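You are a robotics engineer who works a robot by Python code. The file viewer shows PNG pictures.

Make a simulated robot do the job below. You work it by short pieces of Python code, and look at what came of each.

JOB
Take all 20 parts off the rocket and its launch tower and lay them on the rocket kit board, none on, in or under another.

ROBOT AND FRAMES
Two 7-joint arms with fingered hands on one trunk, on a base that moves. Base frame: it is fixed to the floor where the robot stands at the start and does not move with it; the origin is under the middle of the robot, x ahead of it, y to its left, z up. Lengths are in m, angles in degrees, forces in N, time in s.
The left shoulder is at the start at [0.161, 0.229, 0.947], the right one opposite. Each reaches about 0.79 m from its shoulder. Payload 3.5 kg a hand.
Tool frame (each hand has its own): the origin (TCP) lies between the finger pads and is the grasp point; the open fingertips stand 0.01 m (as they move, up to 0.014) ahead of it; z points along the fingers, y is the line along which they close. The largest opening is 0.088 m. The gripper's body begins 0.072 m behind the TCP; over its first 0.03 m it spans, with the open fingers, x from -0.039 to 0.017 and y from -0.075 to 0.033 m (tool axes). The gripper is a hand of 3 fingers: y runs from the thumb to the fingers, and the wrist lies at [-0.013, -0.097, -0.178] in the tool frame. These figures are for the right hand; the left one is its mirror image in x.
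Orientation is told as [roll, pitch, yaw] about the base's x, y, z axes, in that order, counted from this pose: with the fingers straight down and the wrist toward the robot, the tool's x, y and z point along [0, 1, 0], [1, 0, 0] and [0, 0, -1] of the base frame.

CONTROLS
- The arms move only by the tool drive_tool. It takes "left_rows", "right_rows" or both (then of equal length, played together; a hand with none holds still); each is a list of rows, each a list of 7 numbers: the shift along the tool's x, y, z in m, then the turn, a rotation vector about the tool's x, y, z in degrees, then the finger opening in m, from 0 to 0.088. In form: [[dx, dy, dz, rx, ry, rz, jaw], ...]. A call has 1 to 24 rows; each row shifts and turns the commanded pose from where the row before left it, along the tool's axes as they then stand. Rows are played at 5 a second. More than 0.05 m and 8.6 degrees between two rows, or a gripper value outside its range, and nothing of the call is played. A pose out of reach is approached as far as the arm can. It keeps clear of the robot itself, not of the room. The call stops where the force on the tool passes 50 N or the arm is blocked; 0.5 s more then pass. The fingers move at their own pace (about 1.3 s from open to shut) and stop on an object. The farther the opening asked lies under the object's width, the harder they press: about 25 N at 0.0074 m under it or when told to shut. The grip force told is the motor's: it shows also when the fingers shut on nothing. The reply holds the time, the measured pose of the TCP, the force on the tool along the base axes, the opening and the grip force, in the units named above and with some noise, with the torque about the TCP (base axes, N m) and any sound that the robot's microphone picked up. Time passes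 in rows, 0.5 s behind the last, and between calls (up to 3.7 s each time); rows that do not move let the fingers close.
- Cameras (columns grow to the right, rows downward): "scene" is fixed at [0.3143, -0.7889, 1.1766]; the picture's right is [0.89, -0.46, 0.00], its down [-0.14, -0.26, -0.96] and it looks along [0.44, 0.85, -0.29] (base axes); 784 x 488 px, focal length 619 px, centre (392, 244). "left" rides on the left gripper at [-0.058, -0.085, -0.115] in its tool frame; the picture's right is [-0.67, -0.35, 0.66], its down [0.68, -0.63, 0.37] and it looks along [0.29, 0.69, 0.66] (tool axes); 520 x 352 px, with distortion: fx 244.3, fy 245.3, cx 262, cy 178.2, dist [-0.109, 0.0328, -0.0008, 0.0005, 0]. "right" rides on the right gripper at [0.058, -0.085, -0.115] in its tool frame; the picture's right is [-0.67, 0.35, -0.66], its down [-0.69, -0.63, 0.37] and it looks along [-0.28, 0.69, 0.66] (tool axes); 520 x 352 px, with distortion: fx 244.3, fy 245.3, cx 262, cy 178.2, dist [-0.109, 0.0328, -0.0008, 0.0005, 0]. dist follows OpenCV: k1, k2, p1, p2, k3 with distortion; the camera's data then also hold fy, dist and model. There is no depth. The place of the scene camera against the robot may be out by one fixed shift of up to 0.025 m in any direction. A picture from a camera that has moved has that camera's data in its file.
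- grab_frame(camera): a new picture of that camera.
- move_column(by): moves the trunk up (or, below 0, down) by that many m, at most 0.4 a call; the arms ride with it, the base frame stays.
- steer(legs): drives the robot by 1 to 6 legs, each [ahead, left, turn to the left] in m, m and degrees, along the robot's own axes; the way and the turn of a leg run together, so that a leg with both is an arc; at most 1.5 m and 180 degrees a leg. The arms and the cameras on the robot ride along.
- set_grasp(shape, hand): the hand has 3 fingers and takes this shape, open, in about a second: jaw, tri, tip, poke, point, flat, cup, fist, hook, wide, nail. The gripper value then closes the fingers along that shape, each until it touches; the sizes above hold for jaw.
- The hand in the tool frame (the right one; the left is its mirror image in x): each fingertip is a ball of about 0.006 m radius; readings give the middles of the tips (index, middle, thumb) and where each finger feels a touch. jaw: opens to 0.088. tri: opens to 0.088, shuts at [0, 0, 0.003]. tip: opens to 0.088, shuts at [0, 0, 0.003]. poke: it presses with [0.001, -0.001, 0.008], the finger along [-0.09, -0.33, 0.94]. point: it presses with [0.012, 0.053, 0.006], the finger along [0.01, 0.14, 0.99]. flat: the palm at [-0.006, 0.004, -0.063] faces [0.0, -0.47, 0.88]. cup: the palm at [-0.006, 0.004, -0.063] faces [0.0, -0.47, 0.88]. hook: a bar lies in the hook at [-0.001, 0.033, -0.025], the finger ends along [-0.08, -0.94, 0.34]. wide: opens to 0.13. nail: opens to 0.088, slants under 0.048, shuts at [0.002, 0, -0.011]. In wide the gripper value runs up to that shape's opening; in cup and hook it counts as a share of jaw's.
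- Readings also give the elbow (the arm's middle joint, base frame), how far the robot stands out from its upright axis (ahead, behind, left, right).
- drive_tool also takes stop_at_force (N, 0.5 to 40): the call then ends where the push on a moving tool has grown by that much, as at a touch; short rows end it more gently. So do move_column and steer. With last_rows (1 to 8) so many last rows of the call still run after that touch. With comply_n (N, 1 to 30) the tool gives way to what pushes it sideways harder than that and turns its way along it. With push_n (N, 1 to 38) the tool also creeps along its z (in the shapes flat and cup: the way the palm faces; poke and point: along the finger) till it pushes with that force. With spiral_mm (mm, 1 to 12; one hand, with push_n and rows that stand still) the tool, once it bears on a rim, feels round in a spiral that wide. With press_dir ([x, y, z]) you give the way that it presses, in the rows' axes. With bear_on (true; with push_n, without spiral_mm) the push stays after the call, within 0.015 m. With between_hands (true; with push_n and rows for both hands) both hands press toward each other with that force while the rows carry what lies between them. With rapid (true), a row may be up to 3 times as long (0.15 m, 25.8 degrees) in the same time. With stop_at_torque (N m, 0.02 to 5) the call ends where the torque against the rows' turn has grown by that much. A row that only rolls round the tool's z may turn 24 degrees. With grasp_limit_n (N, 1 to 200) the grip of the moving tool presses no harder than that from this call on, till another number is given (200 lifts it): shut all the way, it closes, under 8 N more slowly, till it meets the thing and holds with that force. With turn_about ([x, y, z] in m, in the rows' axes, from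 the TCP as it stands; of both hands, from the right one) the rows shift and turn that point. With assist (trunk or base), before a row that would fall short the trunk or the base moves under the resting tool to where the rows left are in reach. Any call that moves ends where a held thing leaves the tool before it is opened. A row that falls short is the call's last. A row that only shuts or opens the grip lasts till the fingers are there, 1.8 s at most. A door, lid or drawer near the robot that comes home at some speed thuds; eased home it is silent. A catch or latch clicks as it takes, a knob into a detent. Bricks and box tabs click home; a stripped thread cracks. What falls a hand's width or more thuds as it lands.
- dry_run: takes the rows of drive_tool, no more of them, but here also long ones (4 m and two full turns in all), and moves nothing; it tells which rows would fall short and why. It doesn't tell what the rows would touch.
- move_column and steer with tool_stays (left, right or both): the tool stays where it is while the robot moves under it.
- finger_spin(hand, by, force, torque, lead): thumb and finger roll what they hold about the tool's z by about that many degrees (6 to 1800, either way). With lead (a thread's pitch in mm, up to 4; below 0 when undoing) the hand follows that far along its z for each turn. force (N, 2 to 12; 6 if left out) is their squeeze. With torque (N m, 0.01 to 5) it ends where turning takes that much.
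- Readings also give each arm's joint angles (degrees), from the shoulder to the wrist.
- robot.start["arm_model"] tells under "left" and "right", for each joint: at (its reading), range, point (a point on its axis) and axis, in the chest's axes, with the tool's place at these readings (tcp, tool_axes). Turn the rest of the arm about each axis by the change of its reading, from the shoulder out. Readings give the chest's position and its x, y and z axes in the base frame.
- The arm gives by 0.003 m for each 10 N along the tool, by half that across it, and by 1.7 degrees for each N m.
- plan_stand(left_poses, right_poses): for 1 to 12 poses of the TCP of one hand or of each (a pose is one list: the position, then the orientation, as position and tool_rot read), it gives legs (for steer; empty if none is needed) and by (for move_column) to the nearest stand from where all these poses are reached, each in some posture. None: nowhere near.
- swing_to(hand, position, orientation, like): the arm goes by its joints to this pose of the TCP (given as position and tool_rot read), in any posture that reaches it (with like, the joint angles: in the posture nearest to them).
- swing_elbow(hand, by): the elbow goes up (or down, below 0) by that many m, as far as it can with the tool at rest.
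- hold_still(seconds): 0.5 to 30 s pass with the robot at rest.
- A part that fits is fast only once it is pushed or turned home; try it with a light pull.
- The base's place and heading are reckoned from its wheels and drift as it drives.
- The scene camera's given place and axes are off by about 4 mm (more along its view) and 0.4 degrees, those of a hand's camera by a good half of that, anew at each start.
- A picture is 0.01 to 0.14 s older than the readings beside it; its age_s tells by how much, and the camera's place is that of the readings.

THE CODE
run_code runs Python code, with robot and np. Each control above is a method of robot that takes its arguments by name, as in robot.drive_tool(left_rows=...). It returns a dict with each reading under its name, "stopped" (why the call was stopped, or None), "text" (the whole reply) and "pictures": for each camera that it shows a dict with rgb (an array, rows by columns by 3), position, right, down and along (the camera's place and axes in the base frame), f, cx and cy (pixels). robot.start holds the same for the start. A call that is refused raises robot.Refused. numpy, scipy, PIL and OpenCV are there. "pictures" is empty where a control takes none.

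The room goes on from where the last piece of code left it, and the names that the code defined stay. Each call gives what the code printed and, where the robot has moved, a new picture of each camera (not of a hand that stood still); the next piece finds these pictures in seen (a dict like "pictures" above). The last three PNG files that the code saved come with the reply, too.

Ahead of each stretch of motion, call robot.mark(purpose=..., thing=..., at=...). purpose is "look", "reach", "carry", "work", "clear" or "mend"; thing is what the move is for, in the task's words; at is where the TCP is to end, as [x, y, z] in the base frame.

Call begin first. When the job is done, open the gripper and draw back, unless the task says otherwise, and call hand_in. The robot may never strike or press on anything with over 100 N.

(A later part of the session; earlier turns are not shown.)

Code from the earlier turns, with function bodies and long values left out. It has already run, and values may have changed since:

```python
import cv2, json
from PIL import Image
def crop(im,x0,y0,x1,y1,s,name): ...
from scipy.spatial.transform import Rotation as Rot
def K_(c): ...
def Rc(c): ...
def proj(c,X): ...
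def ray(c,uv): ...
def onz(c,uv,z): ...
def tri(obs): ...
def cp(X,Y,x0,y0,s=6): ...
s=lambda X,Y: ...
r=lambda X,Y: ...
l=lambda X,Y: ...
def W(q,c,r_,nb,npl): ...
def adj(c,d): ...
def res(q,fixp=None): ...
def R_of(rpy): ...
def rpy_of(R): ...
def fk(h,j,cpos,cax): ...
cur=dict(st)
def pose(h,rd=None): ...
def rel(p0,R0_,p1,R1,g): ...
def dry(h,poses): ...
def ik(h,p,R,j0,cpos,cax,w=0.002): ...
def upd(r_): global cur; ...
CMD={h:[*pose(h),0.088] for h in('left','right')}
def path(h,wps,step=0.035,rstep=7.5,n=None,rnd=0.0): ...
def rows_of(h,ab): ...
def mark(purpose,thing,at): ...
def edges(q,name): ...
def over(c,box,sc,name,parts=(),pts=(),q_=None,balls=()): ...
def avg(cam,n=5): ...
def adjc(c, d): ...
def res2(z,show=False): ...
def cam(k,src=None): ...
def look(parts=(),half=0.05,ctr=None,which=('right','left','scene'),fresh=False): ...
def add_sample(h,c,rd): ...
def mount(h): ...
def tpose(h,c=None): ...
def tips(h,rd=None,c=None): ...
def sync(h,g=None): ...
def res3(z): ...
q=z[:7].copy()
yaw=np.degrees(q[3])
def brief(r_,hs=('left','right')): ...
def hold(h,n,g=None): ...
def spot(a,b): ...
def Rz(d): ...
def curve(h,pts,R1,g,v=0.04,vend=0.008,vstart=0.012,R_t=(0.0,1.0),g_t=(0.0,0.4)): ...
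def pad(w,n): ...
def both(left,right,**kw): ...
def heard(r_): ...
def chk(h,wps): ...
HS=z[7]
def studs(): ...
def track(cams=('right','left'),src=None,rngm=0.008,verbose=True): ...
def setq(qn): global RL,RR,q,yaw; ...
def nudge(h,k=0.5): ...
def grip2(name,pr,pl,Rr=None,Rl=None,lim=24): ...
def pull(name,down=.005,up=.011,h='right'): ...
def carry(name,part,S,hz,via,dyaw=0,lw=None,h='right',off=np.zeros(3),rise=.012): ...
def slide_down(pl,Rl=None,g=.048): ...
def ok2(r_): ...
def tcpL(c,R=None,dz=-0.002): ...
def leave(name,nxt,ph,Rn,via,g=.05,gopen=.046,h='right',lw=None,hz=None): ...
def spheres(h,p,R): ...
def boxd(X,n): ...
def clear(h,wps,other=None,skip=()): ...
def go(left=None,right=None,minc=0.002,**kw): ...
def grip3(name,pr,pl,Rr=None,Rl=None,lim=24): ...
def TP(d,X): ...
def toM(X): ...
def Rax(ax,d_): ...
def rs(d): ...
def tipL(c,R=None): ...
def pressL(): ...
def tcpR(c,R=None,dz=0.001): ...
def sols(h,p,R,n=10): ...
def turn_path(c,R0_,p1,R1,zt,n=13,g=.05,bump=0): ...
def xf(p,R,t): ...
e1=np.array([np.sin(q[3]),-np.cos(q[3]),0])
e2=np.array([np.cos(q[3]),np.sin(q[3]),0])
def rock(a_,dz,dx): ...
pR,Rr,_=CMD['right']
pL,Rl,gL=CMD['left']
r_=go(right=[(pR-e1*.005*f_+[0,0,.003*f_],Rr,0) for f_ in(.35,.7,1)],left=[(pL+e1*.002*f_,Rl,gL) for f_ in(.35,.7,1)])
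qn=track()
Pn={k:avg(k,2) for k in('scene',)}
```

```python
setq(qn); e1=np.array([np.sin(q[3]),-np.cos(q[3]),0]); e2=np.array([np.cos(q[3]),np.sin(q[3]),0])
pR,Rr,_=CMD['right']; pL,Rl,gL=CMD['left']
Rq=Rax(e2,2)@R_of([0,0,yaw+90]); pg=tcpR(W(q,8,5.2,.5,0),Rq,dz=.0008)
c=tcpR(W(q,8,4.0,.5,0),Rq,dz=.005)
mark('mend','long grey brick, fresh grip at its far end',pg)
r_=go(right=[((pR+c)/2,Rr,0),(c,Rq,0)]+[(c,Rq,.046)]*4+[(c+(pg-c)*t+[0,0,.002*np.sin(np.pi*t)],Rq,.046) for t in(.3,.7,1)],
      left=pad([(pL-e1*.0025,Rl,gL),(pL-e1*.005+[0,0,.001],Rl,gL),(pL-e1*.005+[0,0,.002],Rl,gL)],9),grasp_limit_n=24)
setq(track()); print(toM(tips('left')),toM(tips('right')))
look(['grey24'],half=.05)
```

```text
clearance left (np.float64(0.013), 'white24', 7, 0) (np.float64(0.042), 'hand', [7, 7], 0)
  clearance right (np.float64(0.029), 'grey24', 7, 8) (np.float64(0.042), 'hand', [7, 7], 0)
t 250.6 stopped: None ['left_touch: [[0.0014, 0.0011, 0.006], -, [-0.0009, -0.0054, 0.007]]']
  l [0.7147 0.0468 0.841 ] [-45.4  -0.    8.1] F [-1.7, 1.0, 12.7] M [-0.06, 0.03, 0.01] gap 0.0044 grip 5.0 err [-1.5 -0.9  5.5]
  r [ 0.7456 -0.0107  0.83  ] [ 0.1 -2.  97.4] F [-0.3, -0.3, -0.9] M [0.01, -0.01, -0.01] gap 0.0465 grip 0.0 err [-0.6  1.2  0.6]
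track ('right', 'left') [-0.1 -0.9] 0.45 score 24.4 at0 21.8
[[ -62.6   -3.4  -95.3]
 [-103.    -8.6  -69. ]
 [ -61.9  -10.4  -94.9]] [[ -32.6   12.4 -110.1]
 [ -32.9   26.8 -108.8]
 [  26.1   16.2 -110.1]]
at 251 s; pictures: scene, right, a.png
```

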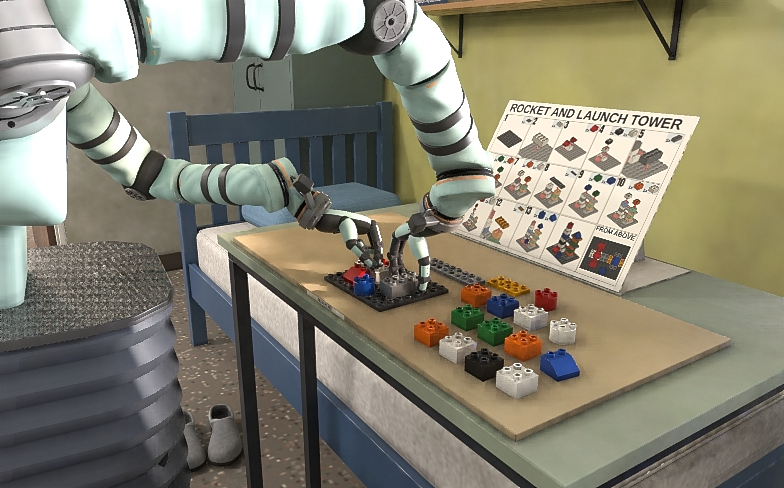

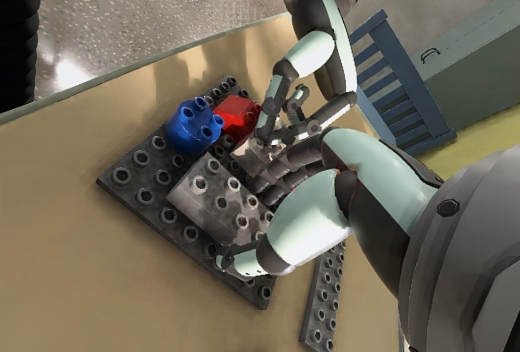

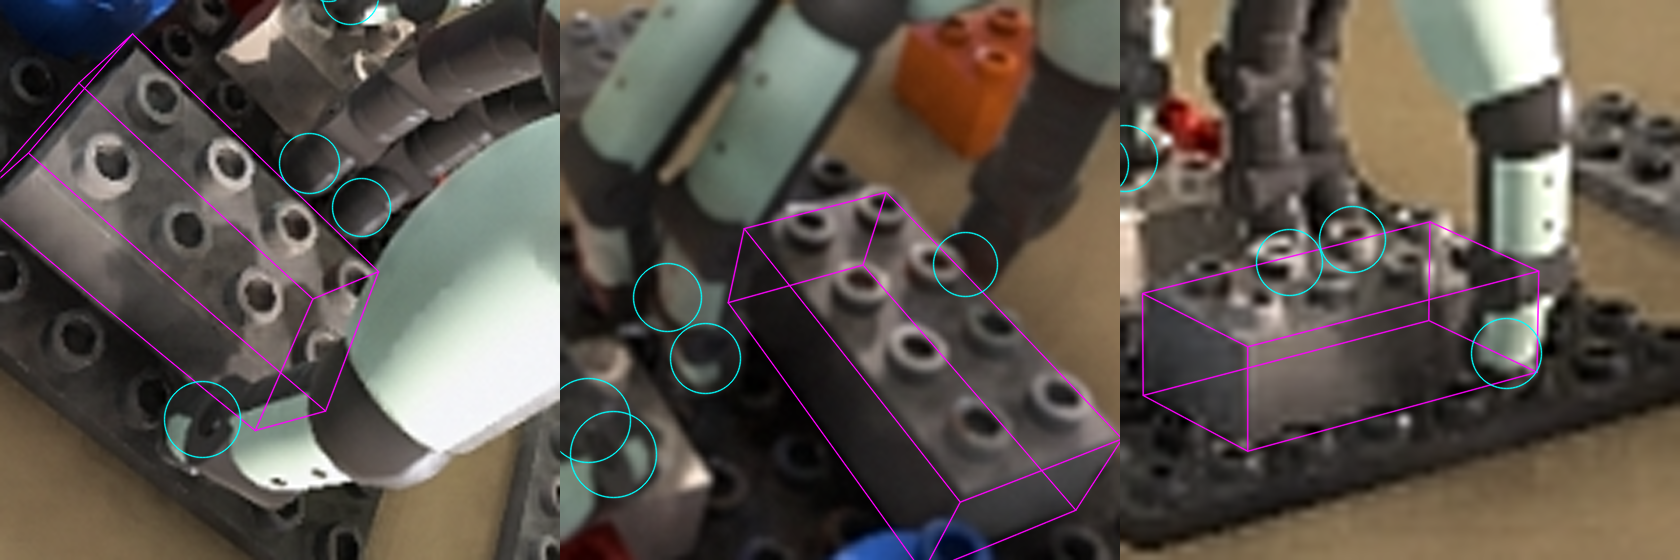

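```python
e1=np.array([np.sin(q[3]),-np.cos(q[3]),0]); e2=np.array([np.cos(q[3]),np.sin(q[3]),0])
pR,Rr,_=CMD['right']; pL,Rl,gL=CMD['left']; pg=pR+e1*.0028
r_=go(right=[(pg,Rr,.046)]+[(pg,Rr,0)]*4,left=pad([(pL-[0,0,z_],Rl,gL) for z_ in(0,.001,.003,.0045)],5),grasp_limit_n=24)
setq(track()); print(toM(tips('left')),toM(tips('right')),r_['right_fingertips']); gz=tpose('right')[0][2]
```

```text
t 253.1 stopped: None ['left_touch: [[-0.0003, 0.007, 0.0081], -, [0.0015, -0.0003, 0.0014]]', 'right_touch: [[0.0018, 0.0135, 0.0032], [-0.0102, 0.0134, 0.0038], [-0.0019, -0.0184, 0.003]]']
  l [0.7132 0.048  0.8403] [-45.7  -0.2   7.9] F [-10.2, 4.2, 26.7] M [-0.5, -0.14, -0.23] gap 0.0027 grip 5.2 err [-3.   0.3  9.3]
  r [ 0.7458 -0.0151  0.8295] [ 0.1 -2.  97.5] F [-0.7, -0.2, 0.7] M [-0.06, 0.01, 0.09] gap 0.0209 grip 23.5 err [-0.9 -0.4  0.2]
track ('right', 'left') [1.7 1.1] -0.56 score 26.2 at0 9.9
[[ -60.8   -3.6  -96.5]
 [-105.4  -10.6  -66.7]
 [ -63.7  -10.3  -94.4]] [[ -16.1   14.8 -109.2]
 [ -15.9   25.2 -109.8]
 [  21.6   17.3 -110.3]] [[0.0008, 0.0173, 0.0025], [-0.0097, 0.017, 0.0031], [-0.0017, -0.0205, 0.0023]]
at 253 s; pictures: scene, right
```

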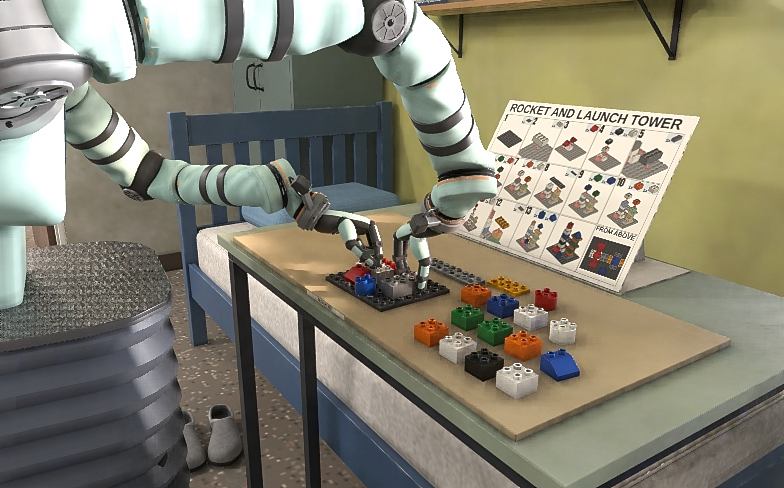

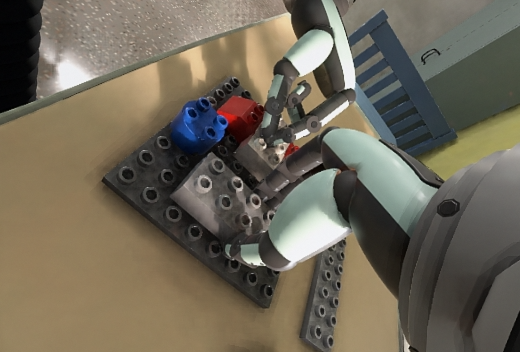

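```python
pR,Rr,_=CMD['right']; pL,Rl,gL=CMD['left']
mark('work','long grey brick, peel it off',pR+[0,0,.013])
r_=go(right=[(pR+e1*.004*g_+[0,0,.0055*f_],Rax(e2,2*f_)@Rr,0) for f_,g_ in((.1,.5),(.4,.85),(.7,1),(1,1))],left=[(pL-e2*.002*f_-e1*.001*f_,Rl,gL) for f_ in(.5,1,1,1)])
qn=track(); print(toM(tips('right')),toM(tips('left')),r_['right_fingertips'])
Pn={k:avg(k,2) for k in('scene',)}
over(cam('scene',Pn),(350,255,460,315),9,'a.png',['grey24'],q_=qn)
```

```text
t 254.4 stopped: None ['left_touch: [[0.0, 0.0045, 0.0059], -, [0.0004, -0.002, 0.0051]]', 'right_touch: [[-0.0004, 0.0148, 0.0034], [-0.0102, 0.0151, 0.005], [-0.0016, -0.017, 0.002]]']
  l [0.713  0.0456 0.8399] [-45.7  -0.2   8. ] F [4.5, -4.5, 19.2] M [0.04, -0.05, 0.08] gap 0.0023 grip 4.6 err [-1.1 -2.8  8.8]
  r [ 0.7448 -0.0171  0.8306] [ 0.4 -3.7 97.9] F [-2.9, 5.6, -7.8] M [0.01, 0.03, 0.05] gap 0.0204 grip 23.9 err [-2.4  1.6 -4.2]
track ('right', 'left') [-1.  -3.3] -0.39 score 24.5 at0 4.6
[[ -14.9   14.8 -109.2]
 [ -15.    24.4 -109.2]
 [  22.7   16.7 -109.4]] [[ -60.2   -4.9  -97.2]
 [-101.8  -12.   -69.6]
 [ -59.8  -12.5  -94.7]] [[-0.0006, 0.0178, 0.0042], [-0.0102, 0.0178, 0.0041], [-0.0022, -0.0198, 0.0019]]
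at 254 s; pictures: scene, a.png
```

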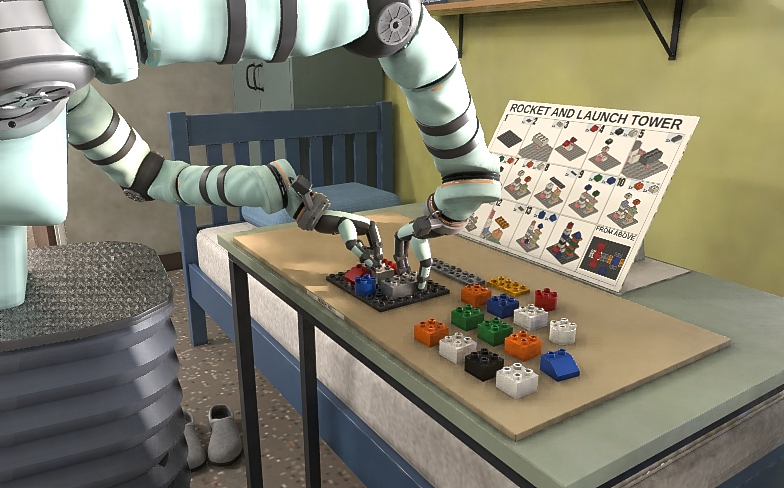

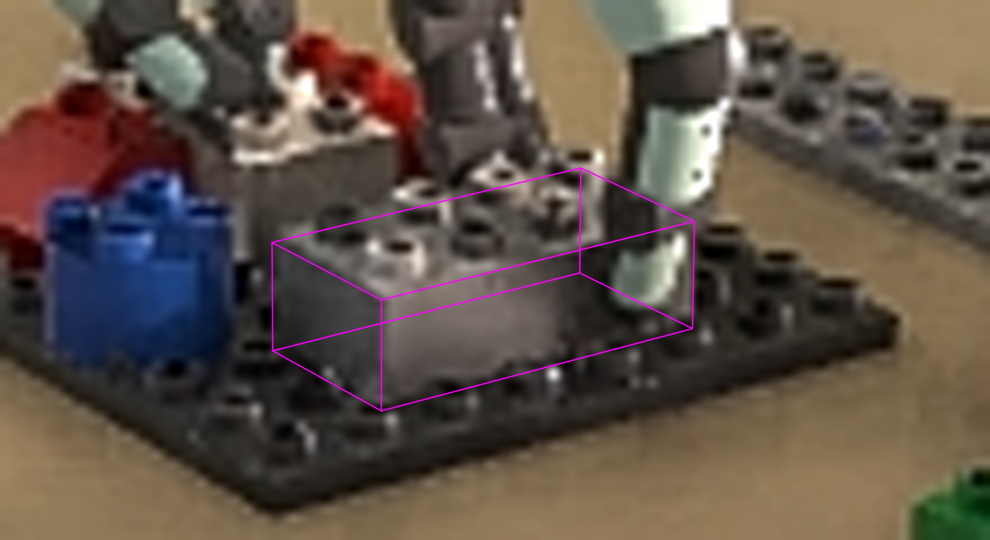

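```python
setq(qn); pR,Rr,_=CMD['right']; pL,Rl,gL=CMD['left']
r_=go(right=[(pR+[0,0,.0035*f_],Rr,0) for f_ in(.35,.7,1)],left=[(pL-[0,0,.002*f_],Rl,gL) for f_ in(.6,1,1)])
qn=track(); print(toM(tips('right')),toM(tips('left')),r_['right_fingertips'])
Pn={k:avg(k,2) for k in('scene',)}
over(cam('scene',Pn),(350,255,460,315),9,'a.png',['grey24'],q_=qn)
```

```text
t 255.5 stopped: None ['left_touch: [[0.0009, 0.0041, 0.0063], -, [0.0021, -0.0116, 0.0009]]']
  l [0.7137 0.0471 0.8392] [-45.9  -0.4   8. ] F [1.0, -4.6, 28.1] M [-0.12, -0.07, -0.02] gap 0.0054 grip 6.5 err [-0.4 -1.3 10.2]
  r [ 0.7464 -0.0177  0.838 ] [ 0.1 -4.  97.4] F [3.2, 6.7, 5.2] M [0.34, -0.05, -0.21] gap 0.0171 grip 24.3 err [-0.8  1.  -0.3]
track ('right', 'left') [-0.4  2.3] -0.9 score 24.3 at0 7.9
[[ -13.3    6.4 -102.2]
 [ -14.7   26.4 -100.3]
 [  18.9   17.5 -102. ]] [[ -64.5   -3.   -97. ]
 [-104.   -10.4  -71.6]
 [ -63.9  -13.6  -97. ]] [[0.0111, 0.0138, 0.0044], [-0.0089, 0.0152, 0.0025], [0.0001, -0.0184, 0.0019]]
at 256 s; pictures: scene, right, left, a.png
```

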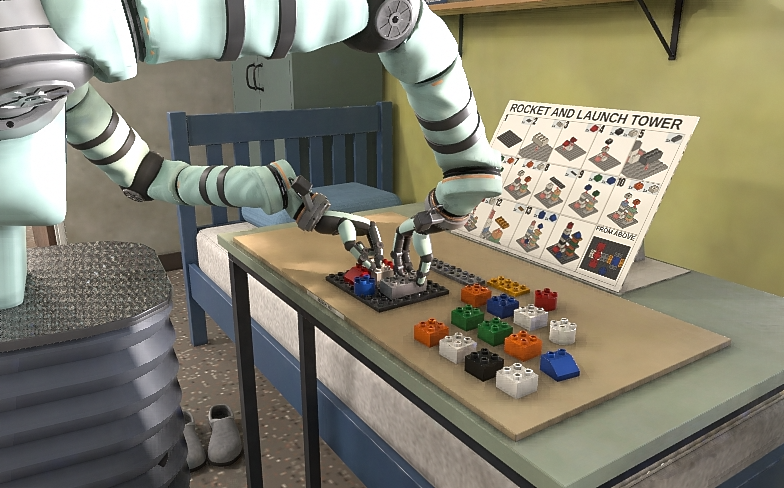

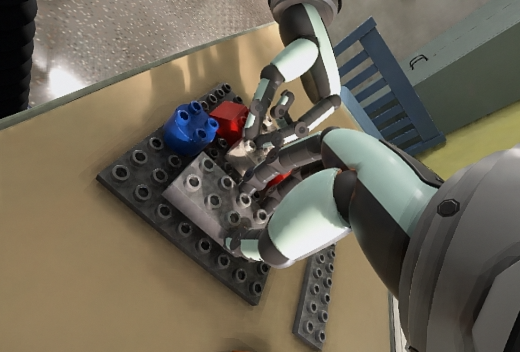

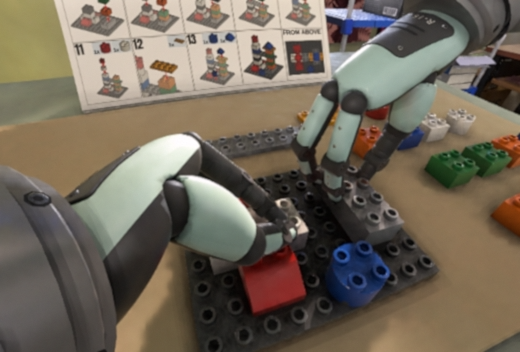

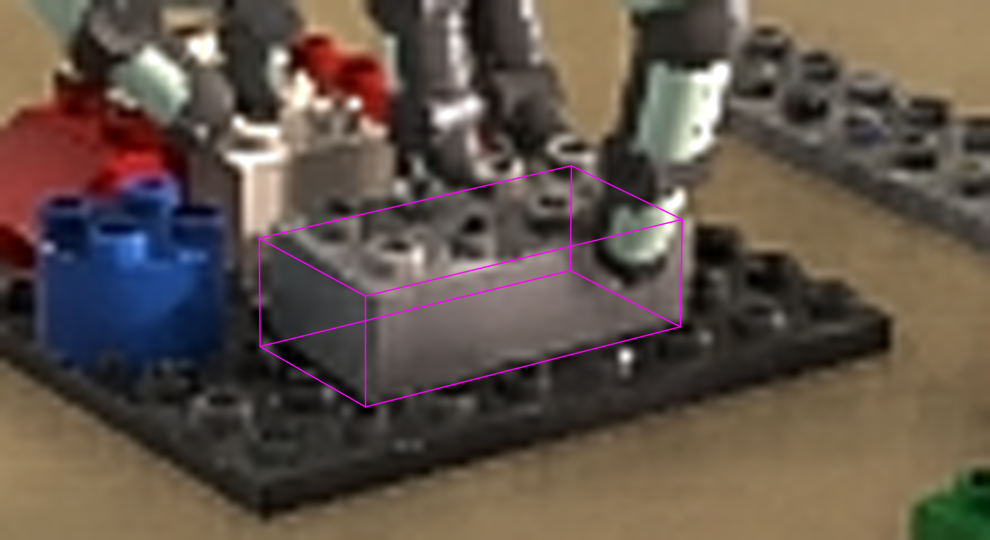

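```python
setq(qn); pR,Rr,_=CMD['right']
mark('mend','long grey brick, let go',pR+[0,0,.012])
r_=go(right=[(pR,Rr,.046)]*3+[(pR+[0,0,.006],Rr,.046),(pR+[0,0,.012],Rr,.046)])
for i in range(3):
    r_=upd(robot.hold_still(seconds=.5)); print(r_['left_force'],r_.get('left_mean force'),r_['left_moment'],r_['left_fingertips'],r_.get('left_touch'),r_['right_joint angles']); track()
Pn={k:avg(k,3) for k in('scene','left','right')}
over(cam('scene',Pn),(320,235,460,320),8,'a.png',[])
over(cam('left',Pn),(190,170,440,352),5,'b.png',['grey24'])
```

```text
t 258.6 stopped: None ['left_touch: [[0.0012, 0.0032, 0.005], -, [0.0013, -0.0082, 0.0075]]']
  l [0.7136 0.0476 0.8396] [-45.7  -0.2   8. ] F [1.8, -2.2, 26.1] M [-0.11, 0.01, -0.03] gap 0.0022 grip 0.8 err [-0.5 -0.7 10.6]
  r [ 0.7463 -0.0177  0.8479] [ 0.  -4.  97.3] F [0.0, -0.1, -0.5] M [-0.03, 0.01, 0.0] gap 0.0466 grip 0.0 err [-1.   1.  -2.4]
[2.9, -2.4, 26.2] [2.84, -1.77, 26.21] [-0.06, 0.0, 0.04] [[-0.0022, 0.0018, 0.0015], [0.0074, -0.0027, -0.0421], [-0.0031, -0.0069, 0.0025]] [[-0.0005, 0.0031, 0.0055], None, [0.0007, -0.0082, 0.0064]] [108.5, 22.8, -141.5, 66.2, -137.7, -49.3, -101.9]
track ('right', 'left') [-0.2  0.1] 0.19 score 27.2 at0 26.5
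[3.2, -1.6, 26.5] [2.84, -1.85, 26.22] [-0.1, -0.03, 0.03] [[-0.0022, 0.0018, 0.0015], [0.0069, -0.0033, -0.044], [-0.0035, -0.0074, 0.0017]] [[0.0004, 0.0016, 0.0064], None, [0.0014, -0.0091, 0.0075]] [108.4, 22.8, -141.5, 66.2, -137.7, -49.3, -101.9]
track ('right', 'left') [-0.3  0.2] 0.14 score 27.0 at0 26.6
[1.8, -2.4, 26.4] [2.56, -2.14, 26.48] [-0.07, 0.0, -0.05] [[-0.0023, 0.003, 0.002], [0.006, -0.0025, -0.0425], [-0.0027, -0.0061, 0.0034]] [[-0.0002, 0.0026, 0.005], None, [0.0004, -0.0076, 0.0068]] [108.4, 22.8, -141.5, 66.2, -137.7, -49.3, -101.9]
track ('right', 'left') [-0.2 -0.1] 0.32 score 27.6 at0 26.9
at 260 s; pictures: scene, right, a.png, b.png
```

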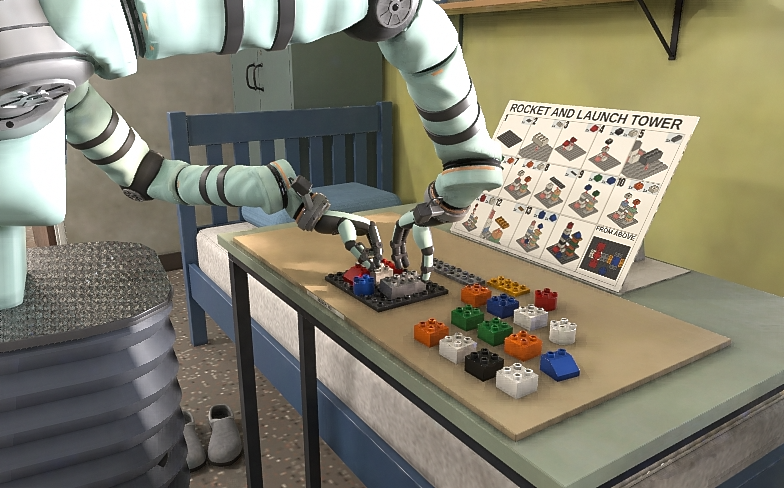

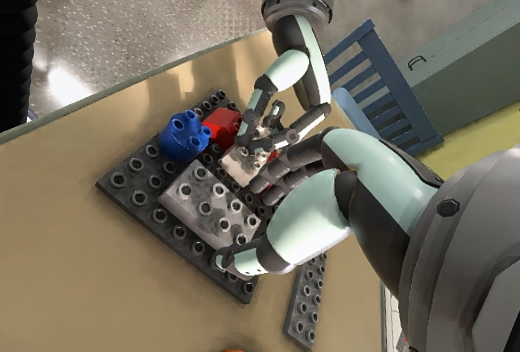

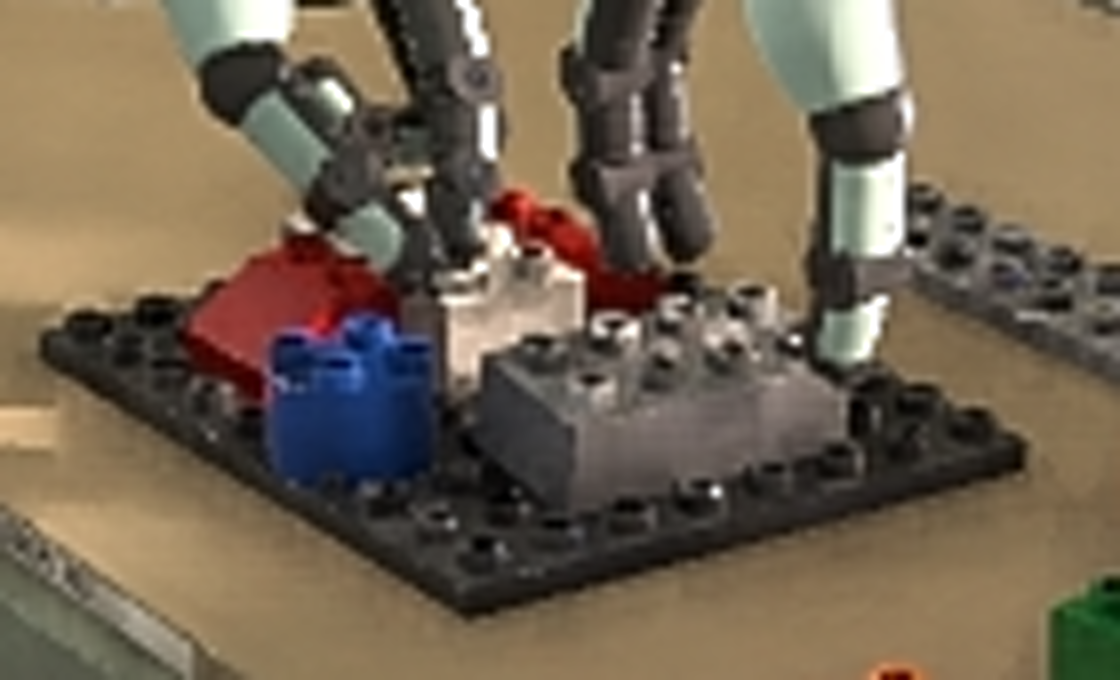

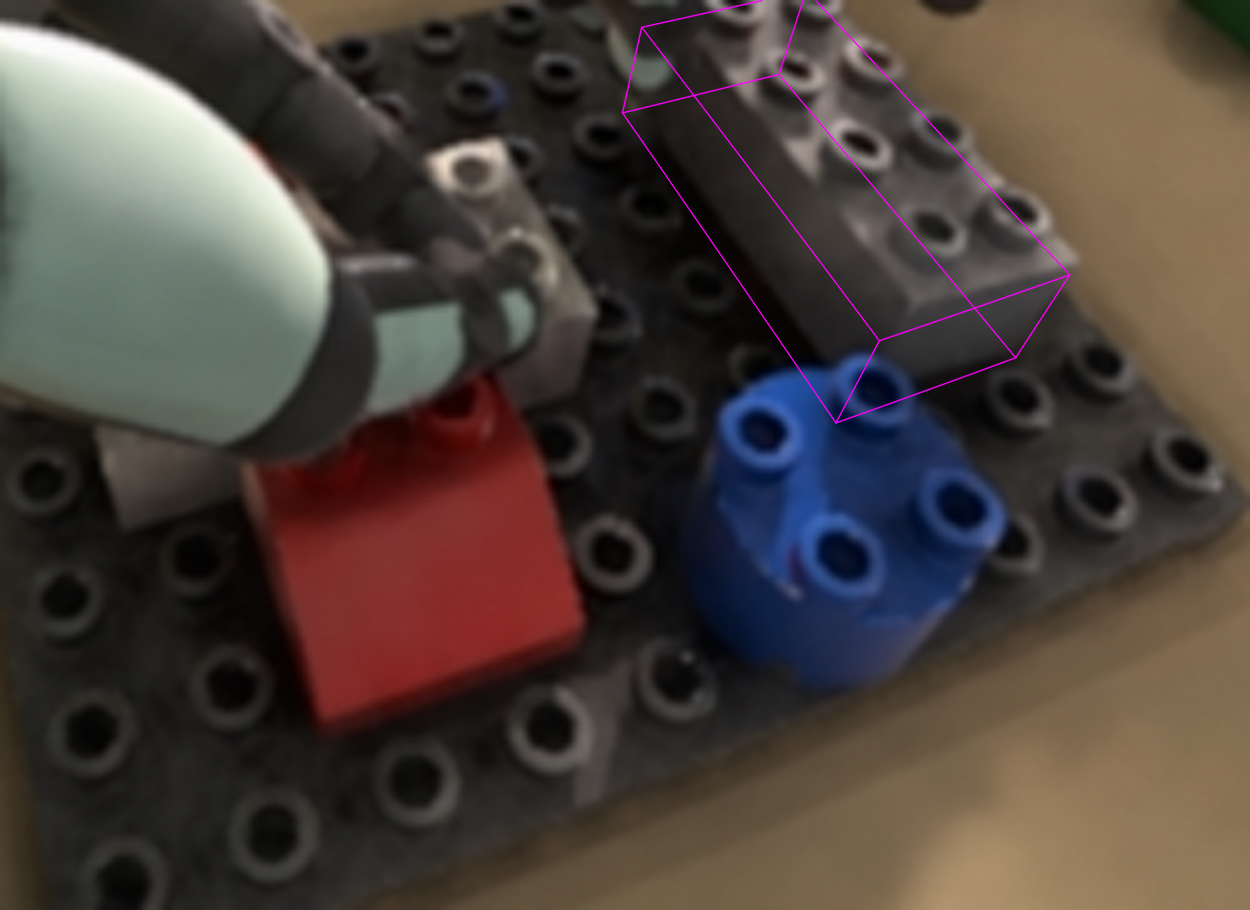

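```python
import inspect
Pn={k:avg(k,6) for k in ('left','right','scene')}
for k in Pn:
    c=cam(k,Pn); H_,W_=c['rgb'].shape[:2]
    Image.fromarray(cv2.resize(c['rgb'],None,fx=2,fy=2,interpolation=cv2.INTER_CUBIC)).save(k+'.png')
print(CMD)
```

```text
{'left': [array([0.71411345, 0.04836259, 0.82902854]), array([[-9.98004195e-02,  9.89989774e-01,  9.98004195e-02],
       [ 7.00028482e-01,  1.41139107e-01, -7.00028482e-01],
       [-7.07106781e-01,  1.66533454e-16, -7.07106781e-01]]), 0.003], 'right': [array([ 0.74721952, -0.01868232,  0.85031803]), array([[-9.91314043e-01, -1.31176298e-01, -9.44708937e-03],
       [-1.31515749e-01,  9.88901899e-01,  6.91132550e-02],
       [ 2.76223695e-04,  6.97553813e-02, -9.97564088e-01]]), 0.046]}
at 260 s; pictures: left.png, right.png, scene.png
```

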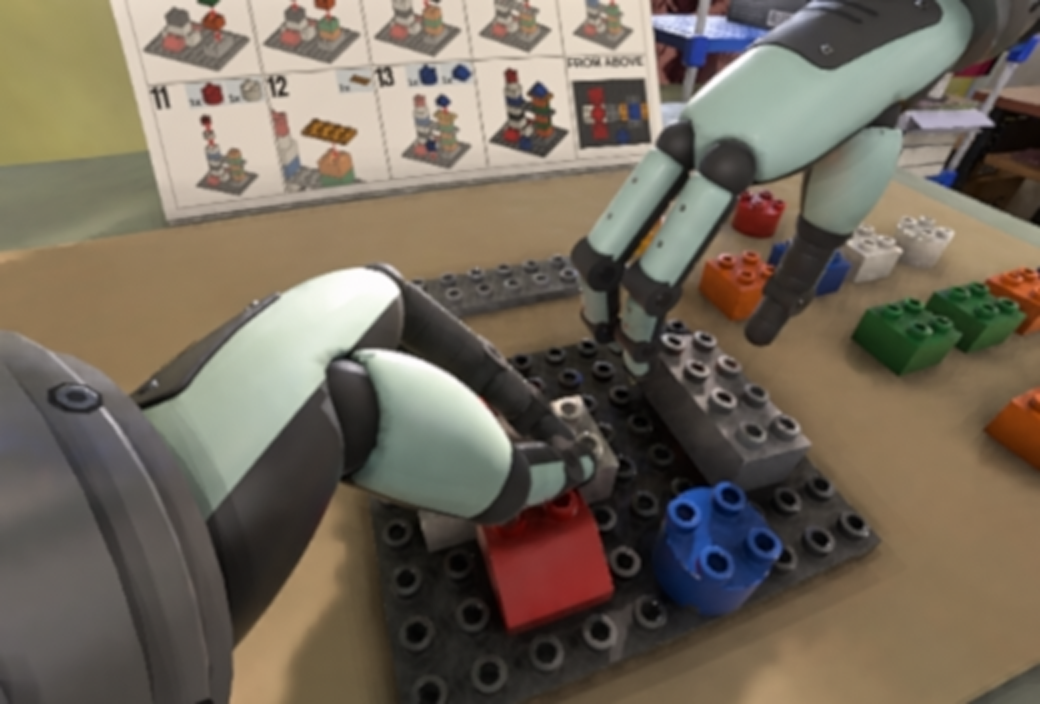

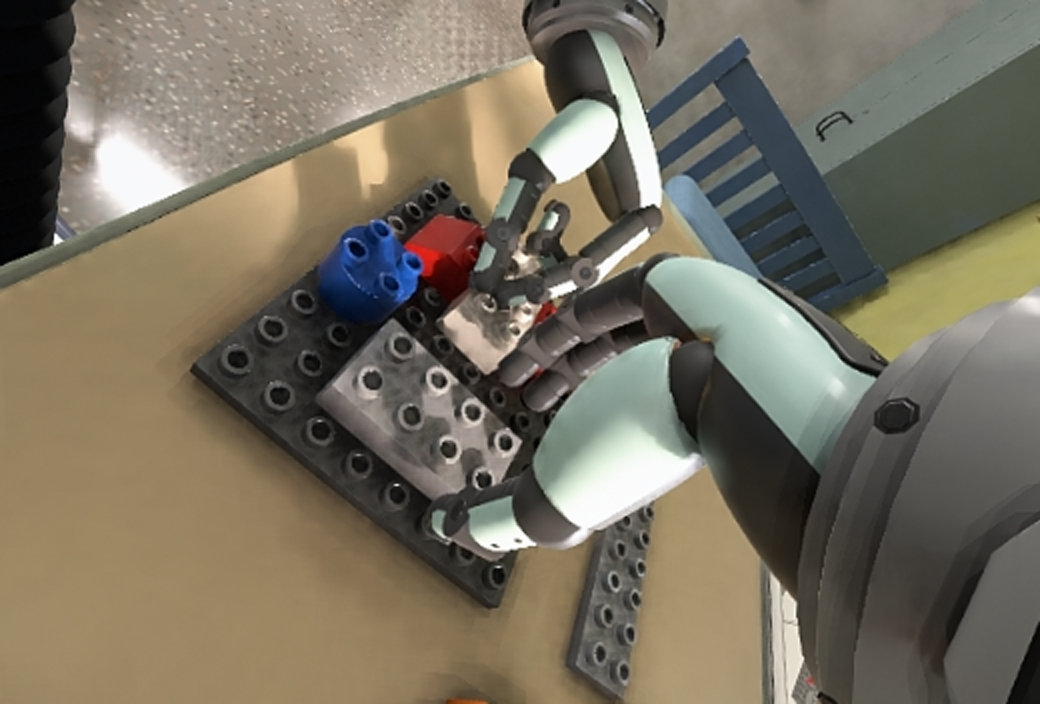

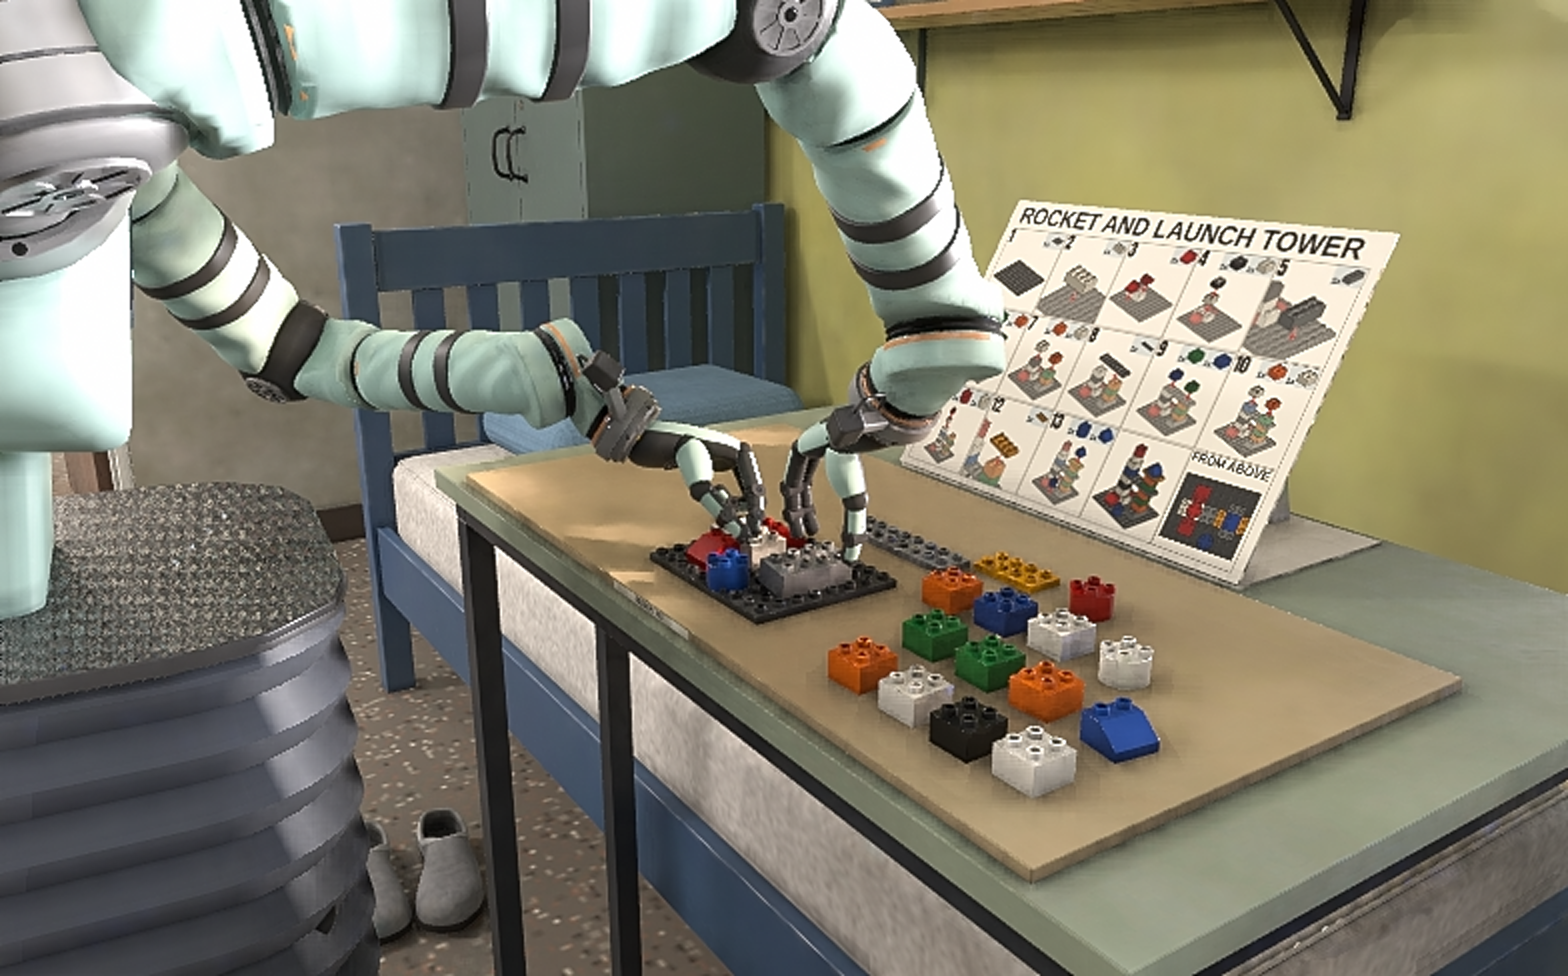

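```python
cl=cam('left',Pn); cr=cam('right',Pn); cs=cam('scene',Pn)
ST=[W(q,c_+.5,r_+.5,1,0)+[0,0,HS] for c_ in(7,8) for r_ in (2,3,4,5)]
over(cl,(300,150,450,290),8,'a.png',['grey24','blueround'],pts=ST)
over(cr,(140,130,290,280),7,'b.png',['grey24','blueround'],pts=ST)
over(cs,(345,255,455,320),11,'c.png',['grey24','blueround'],pts=ST)
print(HS)
for X in ST: print(toM(X),proj(cl,X).round(1),proj(cr,X).round(1))
```

```text
0.005005747957319022
[[ -7.9 -23.7 -96.3]] [[370.5 220.1]] [[202.7 165. ]]
[[ -7.9  -7.9 -96.3]] [[356.5 203. ]] [[220.1 182. ]]
[[ -7.9   7.9 -96.3]] [[344.  187.8]] [[236.7 198.3]]
[[ -7.9  23.7 -96.3]] [[332.8 174.4]] [[252.5 213.6]]
[[  7.9 -23.7 -96.3]] [[389.4 214. ]] [[189.8 179.7]]
[[  7.9  -7.9 -96.3]] [[374.8 197.8]] [[208.9 197.7]]
[[  7.9   7.9 -96.3]] [[361.6 183.4]] [[227.  214.7]]
[[  7.9  23.7 -96.3]] [[349.8 170.5]] [[244.3 230.7]]
at 260 s; pictures: a.png, b.png, c.png
```

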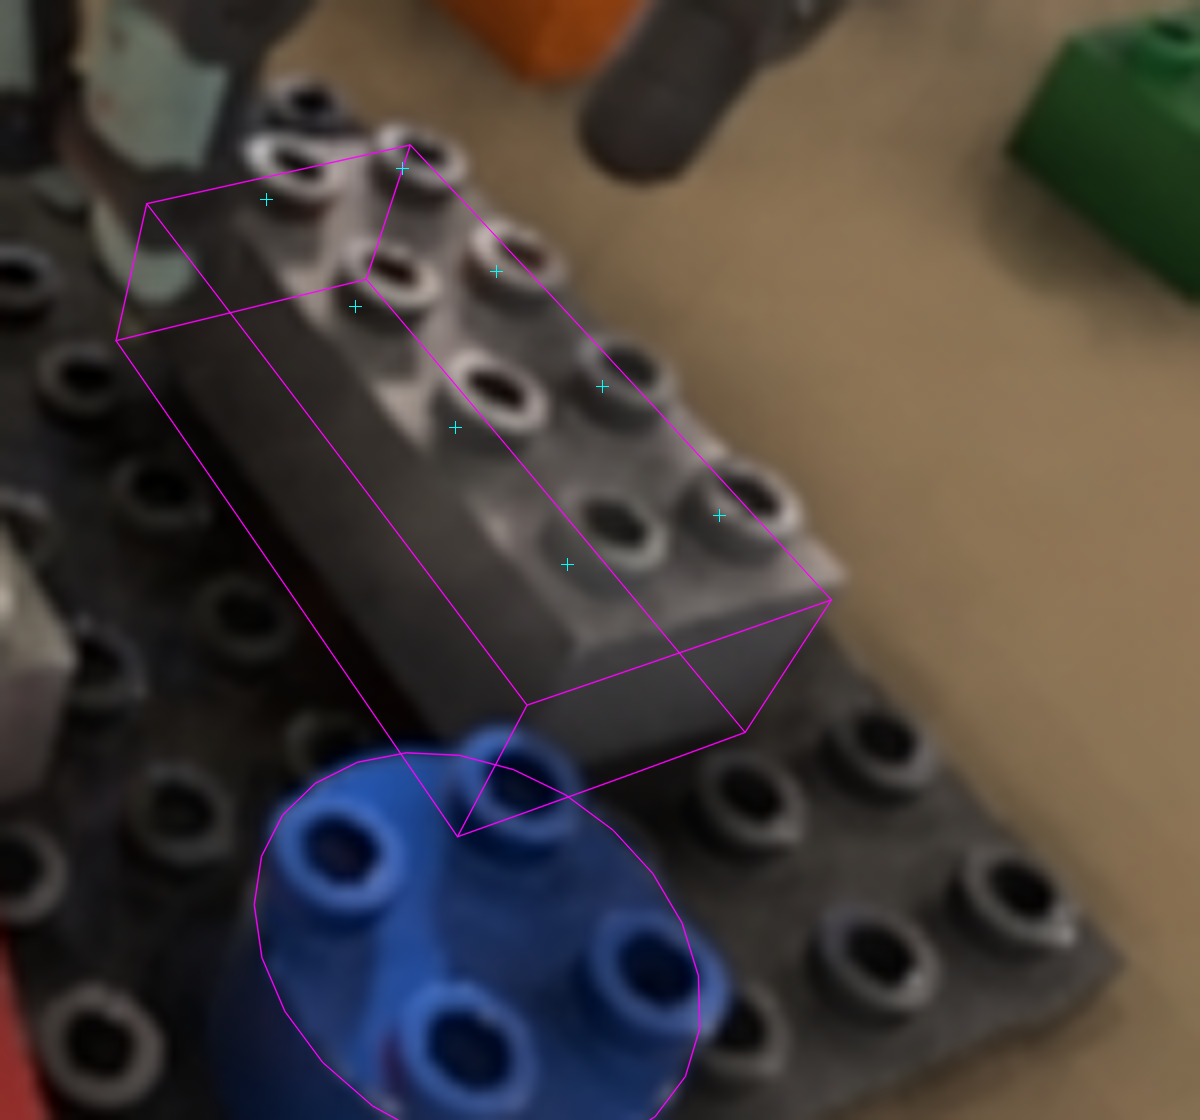

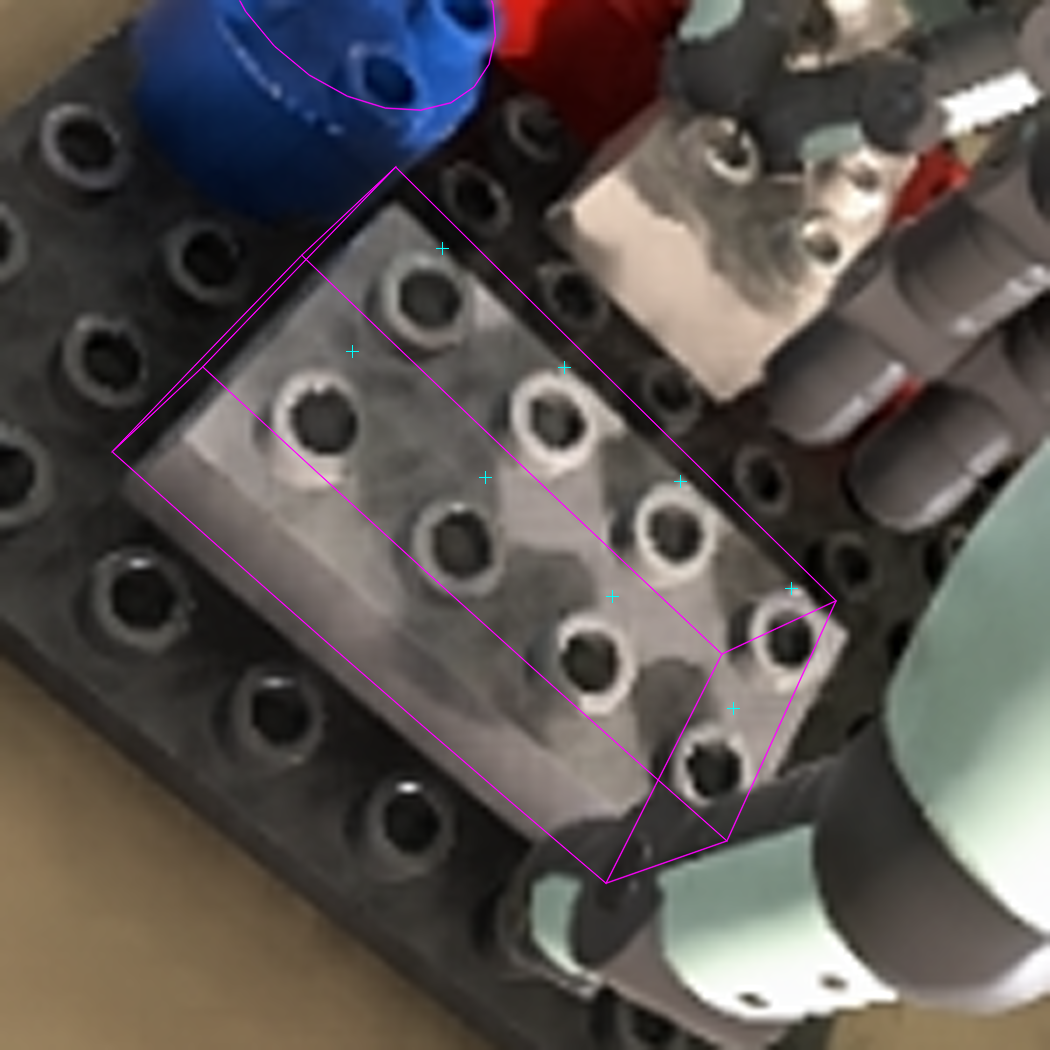

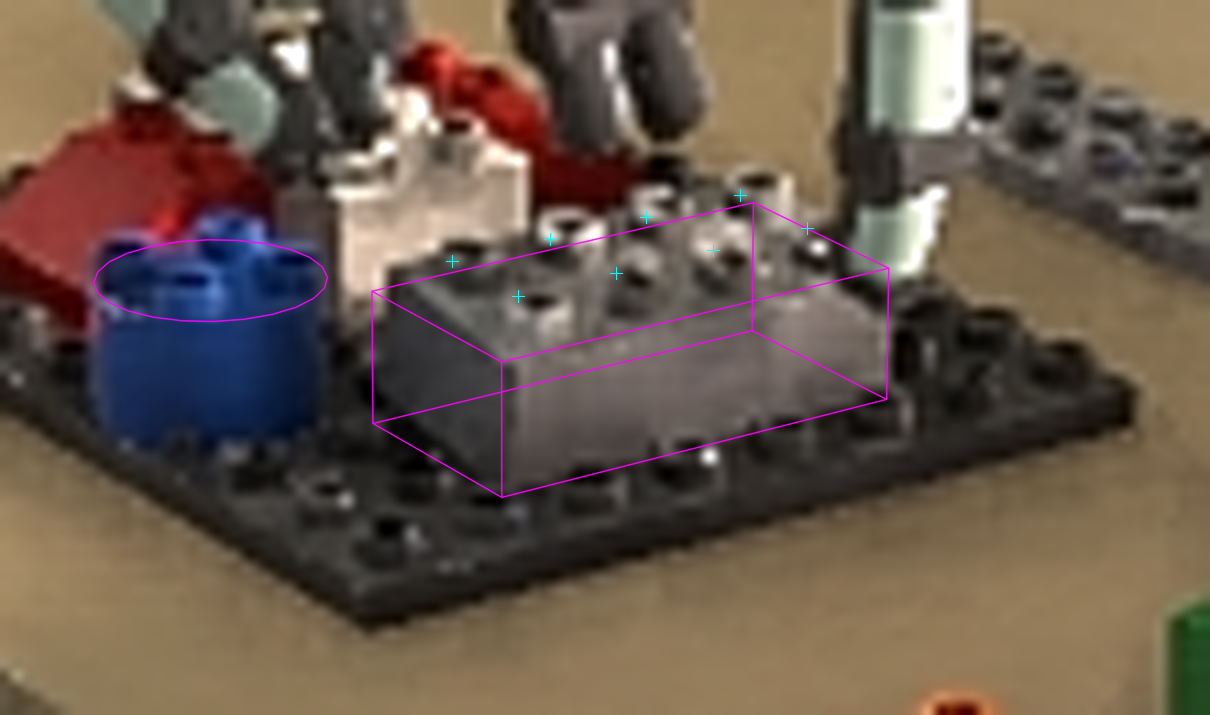

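```python
from scipy.optimize import least_squares
uL=(np.array([(616,527),(497,392),(392,271),(296,162),(750,495),(630,370),(520,255),(422,152)])+.5)/8-.5+[300,150]
uR=(np.array([(428,298),(555,420),(675,532),(787,637),(320,423),(458,545),(590,660),(713,768)])+.5)/7-.5+[140,130]
e1=np.array([np.sin(q[3]),-np.cos(q[3]),0]); e2=np.array([np.cos(q[3]),np.sin(q[3]),0])
C0=W(q,8,4,0,0); STa=np.array(ST)
def TPg(v,X): return C0+v[:3]+Rot.from_rotvec(v[3]*e1+v[4]*e2+np.array([0,0,v[5]])).apply(X-C0)
def rsg(v): X=TPg(v,STa); return np.r_[(proj(cl,X)-uL).ravel(),(proj(cr,X)-uR).ravel()]
m=least_squares(rsg,np.zeros(6)); vg=m.x; print((vg[:3]*1000).round(1),np.degrees(vg[3:]).round(1),np.abs(m.fun).max().round(2))
for c_ in(7,9):
    for r_ in(2,6):
        print(c_,r_,toM(TPg(vg,W(q,c_,r_,0,0))),toM(TPg(vg,W(q,c_,r_,1,0))))
print(toM(tips('right')),toM(tips('left')))
print(cur['left_force'],cur['right_force'])
```

```text
[ 2.4 -1.5 -0.4] [0.3 9.2 1.2] 1.0
7 2 [[ -13.2  -29.7 -118.5]] [[-10.2 -29.8 -99.6]]
7 6 [[ -14.5   33.4 -118. ]] [[-11.4  33.3 -99.2]]
9 2 [[  17.9  -29.  -123.5]] [[  21.   -29.1 -104.7]]
9 6 [[  16.7   34.1 -123.1]] [[  19.7   34.  -104.2]]
[[-25.1  13.  -91.3]
 [-26.5  27.2 -89.8]
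 [ 32.8  20.  -93.9]] [[ -62.9   -4.1  -97.1]
 [-100.4  -10.9  -71.9]
 [ -61.4  -13.1  -97.8]]
[1.8, -2.4, 26.4] [0.0, -0.1, -0.3]
at 260 s; pictures: none, as the robot has not moved
```

```python
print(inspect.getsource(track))
qr=track(['right'],.006); ql=track(['left'],.006)
def fit1(c,u):
    def rs_(w):
        v=np.r_[w[0],w[1],0.0155*np.sin(w[2]),0,w[2],w[3]]
        return (proj(c,TPg(v,STa))-u).ravel()
    m=least_squares(rs_,[0,0,.15,0]); return m.x,np.abs(m.fun).max()
for c,u in((cl,uL),(cr,uR)):
    w,e=fit1(c,u); print(toM(C0+[w[0],w[1],0]),np.degrees(w[2:]).round(1),e.round(2))
print(toM(W(qr,8,4,0,0)),toM(W(ql,8,4,0,0)))
```

```text
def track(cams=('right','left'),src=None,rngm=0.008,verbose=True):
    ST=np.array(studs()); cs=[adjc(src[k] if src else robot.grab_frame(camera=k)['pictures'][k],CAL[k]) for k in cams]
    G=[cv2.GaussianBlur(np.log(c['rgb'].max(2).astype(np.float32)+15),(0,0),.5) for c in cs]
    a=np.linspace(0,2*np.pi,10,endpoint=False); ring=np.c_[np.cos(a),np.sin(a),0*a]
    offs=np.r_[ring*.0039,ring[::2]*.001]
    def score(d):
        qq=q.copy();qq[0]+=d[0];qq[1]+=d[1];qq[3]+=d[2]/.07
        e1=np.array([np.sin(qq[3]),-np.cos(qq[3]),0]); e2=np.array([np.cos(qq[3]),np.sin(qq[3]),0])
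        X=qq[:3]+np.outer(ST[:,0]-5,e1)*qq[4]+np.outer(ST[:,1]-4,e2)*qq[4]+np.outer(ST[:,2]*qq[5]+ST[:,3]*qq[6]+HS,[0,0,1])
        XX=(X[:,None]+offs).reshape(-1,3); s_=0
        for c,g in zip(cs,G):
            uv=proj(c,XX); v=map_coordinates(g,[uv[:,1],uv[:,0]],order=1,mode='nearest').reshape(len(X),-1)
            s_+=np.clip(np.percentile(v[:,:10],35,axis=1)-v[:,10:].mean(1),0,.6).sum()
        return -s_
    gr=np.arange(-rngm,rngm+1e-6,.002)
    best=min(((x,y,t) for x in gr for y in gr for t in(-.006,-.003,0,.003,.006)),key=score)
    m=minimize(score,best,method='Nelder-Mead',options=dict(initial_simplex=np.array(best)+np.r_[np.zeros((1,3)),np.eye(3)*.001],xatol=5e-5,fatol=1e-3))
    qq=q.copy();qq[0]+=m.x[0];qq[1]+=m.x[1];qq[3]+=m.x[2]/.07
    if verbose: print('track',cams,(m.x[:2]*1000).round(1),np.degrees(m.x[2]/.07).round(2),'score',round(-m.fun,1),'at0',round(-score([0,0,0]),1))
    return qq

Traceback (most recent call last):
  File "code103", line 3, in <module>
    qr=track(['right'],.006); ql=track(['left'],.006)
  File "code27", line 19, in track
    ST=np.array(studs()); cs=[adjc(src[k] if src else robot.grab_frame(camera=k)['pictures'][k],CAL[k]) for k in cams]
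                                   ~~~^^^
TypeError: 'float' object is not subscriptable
at 260 s; pictures: none, as the robot has not moved
```

```python
qr=track(['right'],Pn,.006); ql=track(['left'],Pn,.006)
def fit1(c,u):
    def rs_(w):
        v=np.r_[w[0],w[1],0.0155*np.sin(w[2]),0,w[2],w[3]]
        return (proj(c,TPg(v,STa))-u).ravel()
    m=least_squares(rs_,[0,0,.15,0]); return m.x,np.abs(m.fun).max()
for c,u in((cl,uL),(cr,uR)):
    w,e=fit1(c,u); print(toM(C0+[w[0],w[1],0]),np.degrees(w[2:]).round(1),e.round(2))
print(toM(W(qr,8,4,0,0)),toM(W(ql,8,4,0,0)))
BS=[W(q,c_+.5,r_+.5,0,0)+[0,0,HS] for c_ in(5,6,7,8,9) for r_ in range(8)]
over(cr,(80,110,300,320),5,'b.png',['base'],pts=BS)
over(cl,(270,150,450,330),6,'a.png',['base'],pts=BS)
```

```text
track ['right'] [ 1.8 -4.5] 0.73 score 17.0 at0 4.0
track ['left'] [-0.3 -0.2] 0.77 score 24.4 at0 23.2
[[-1.000e+00  1.000e-01 -1.204e+02]] [9.5 1.1] 0.39
[[   4.8    1.2 -120.4]] [6.4 1. ] 1.07
[[   4.7    2.  -120.4]] [[   0.2    0.3 -120.4]]
at 260 s; pictures: b.png, a.png
```

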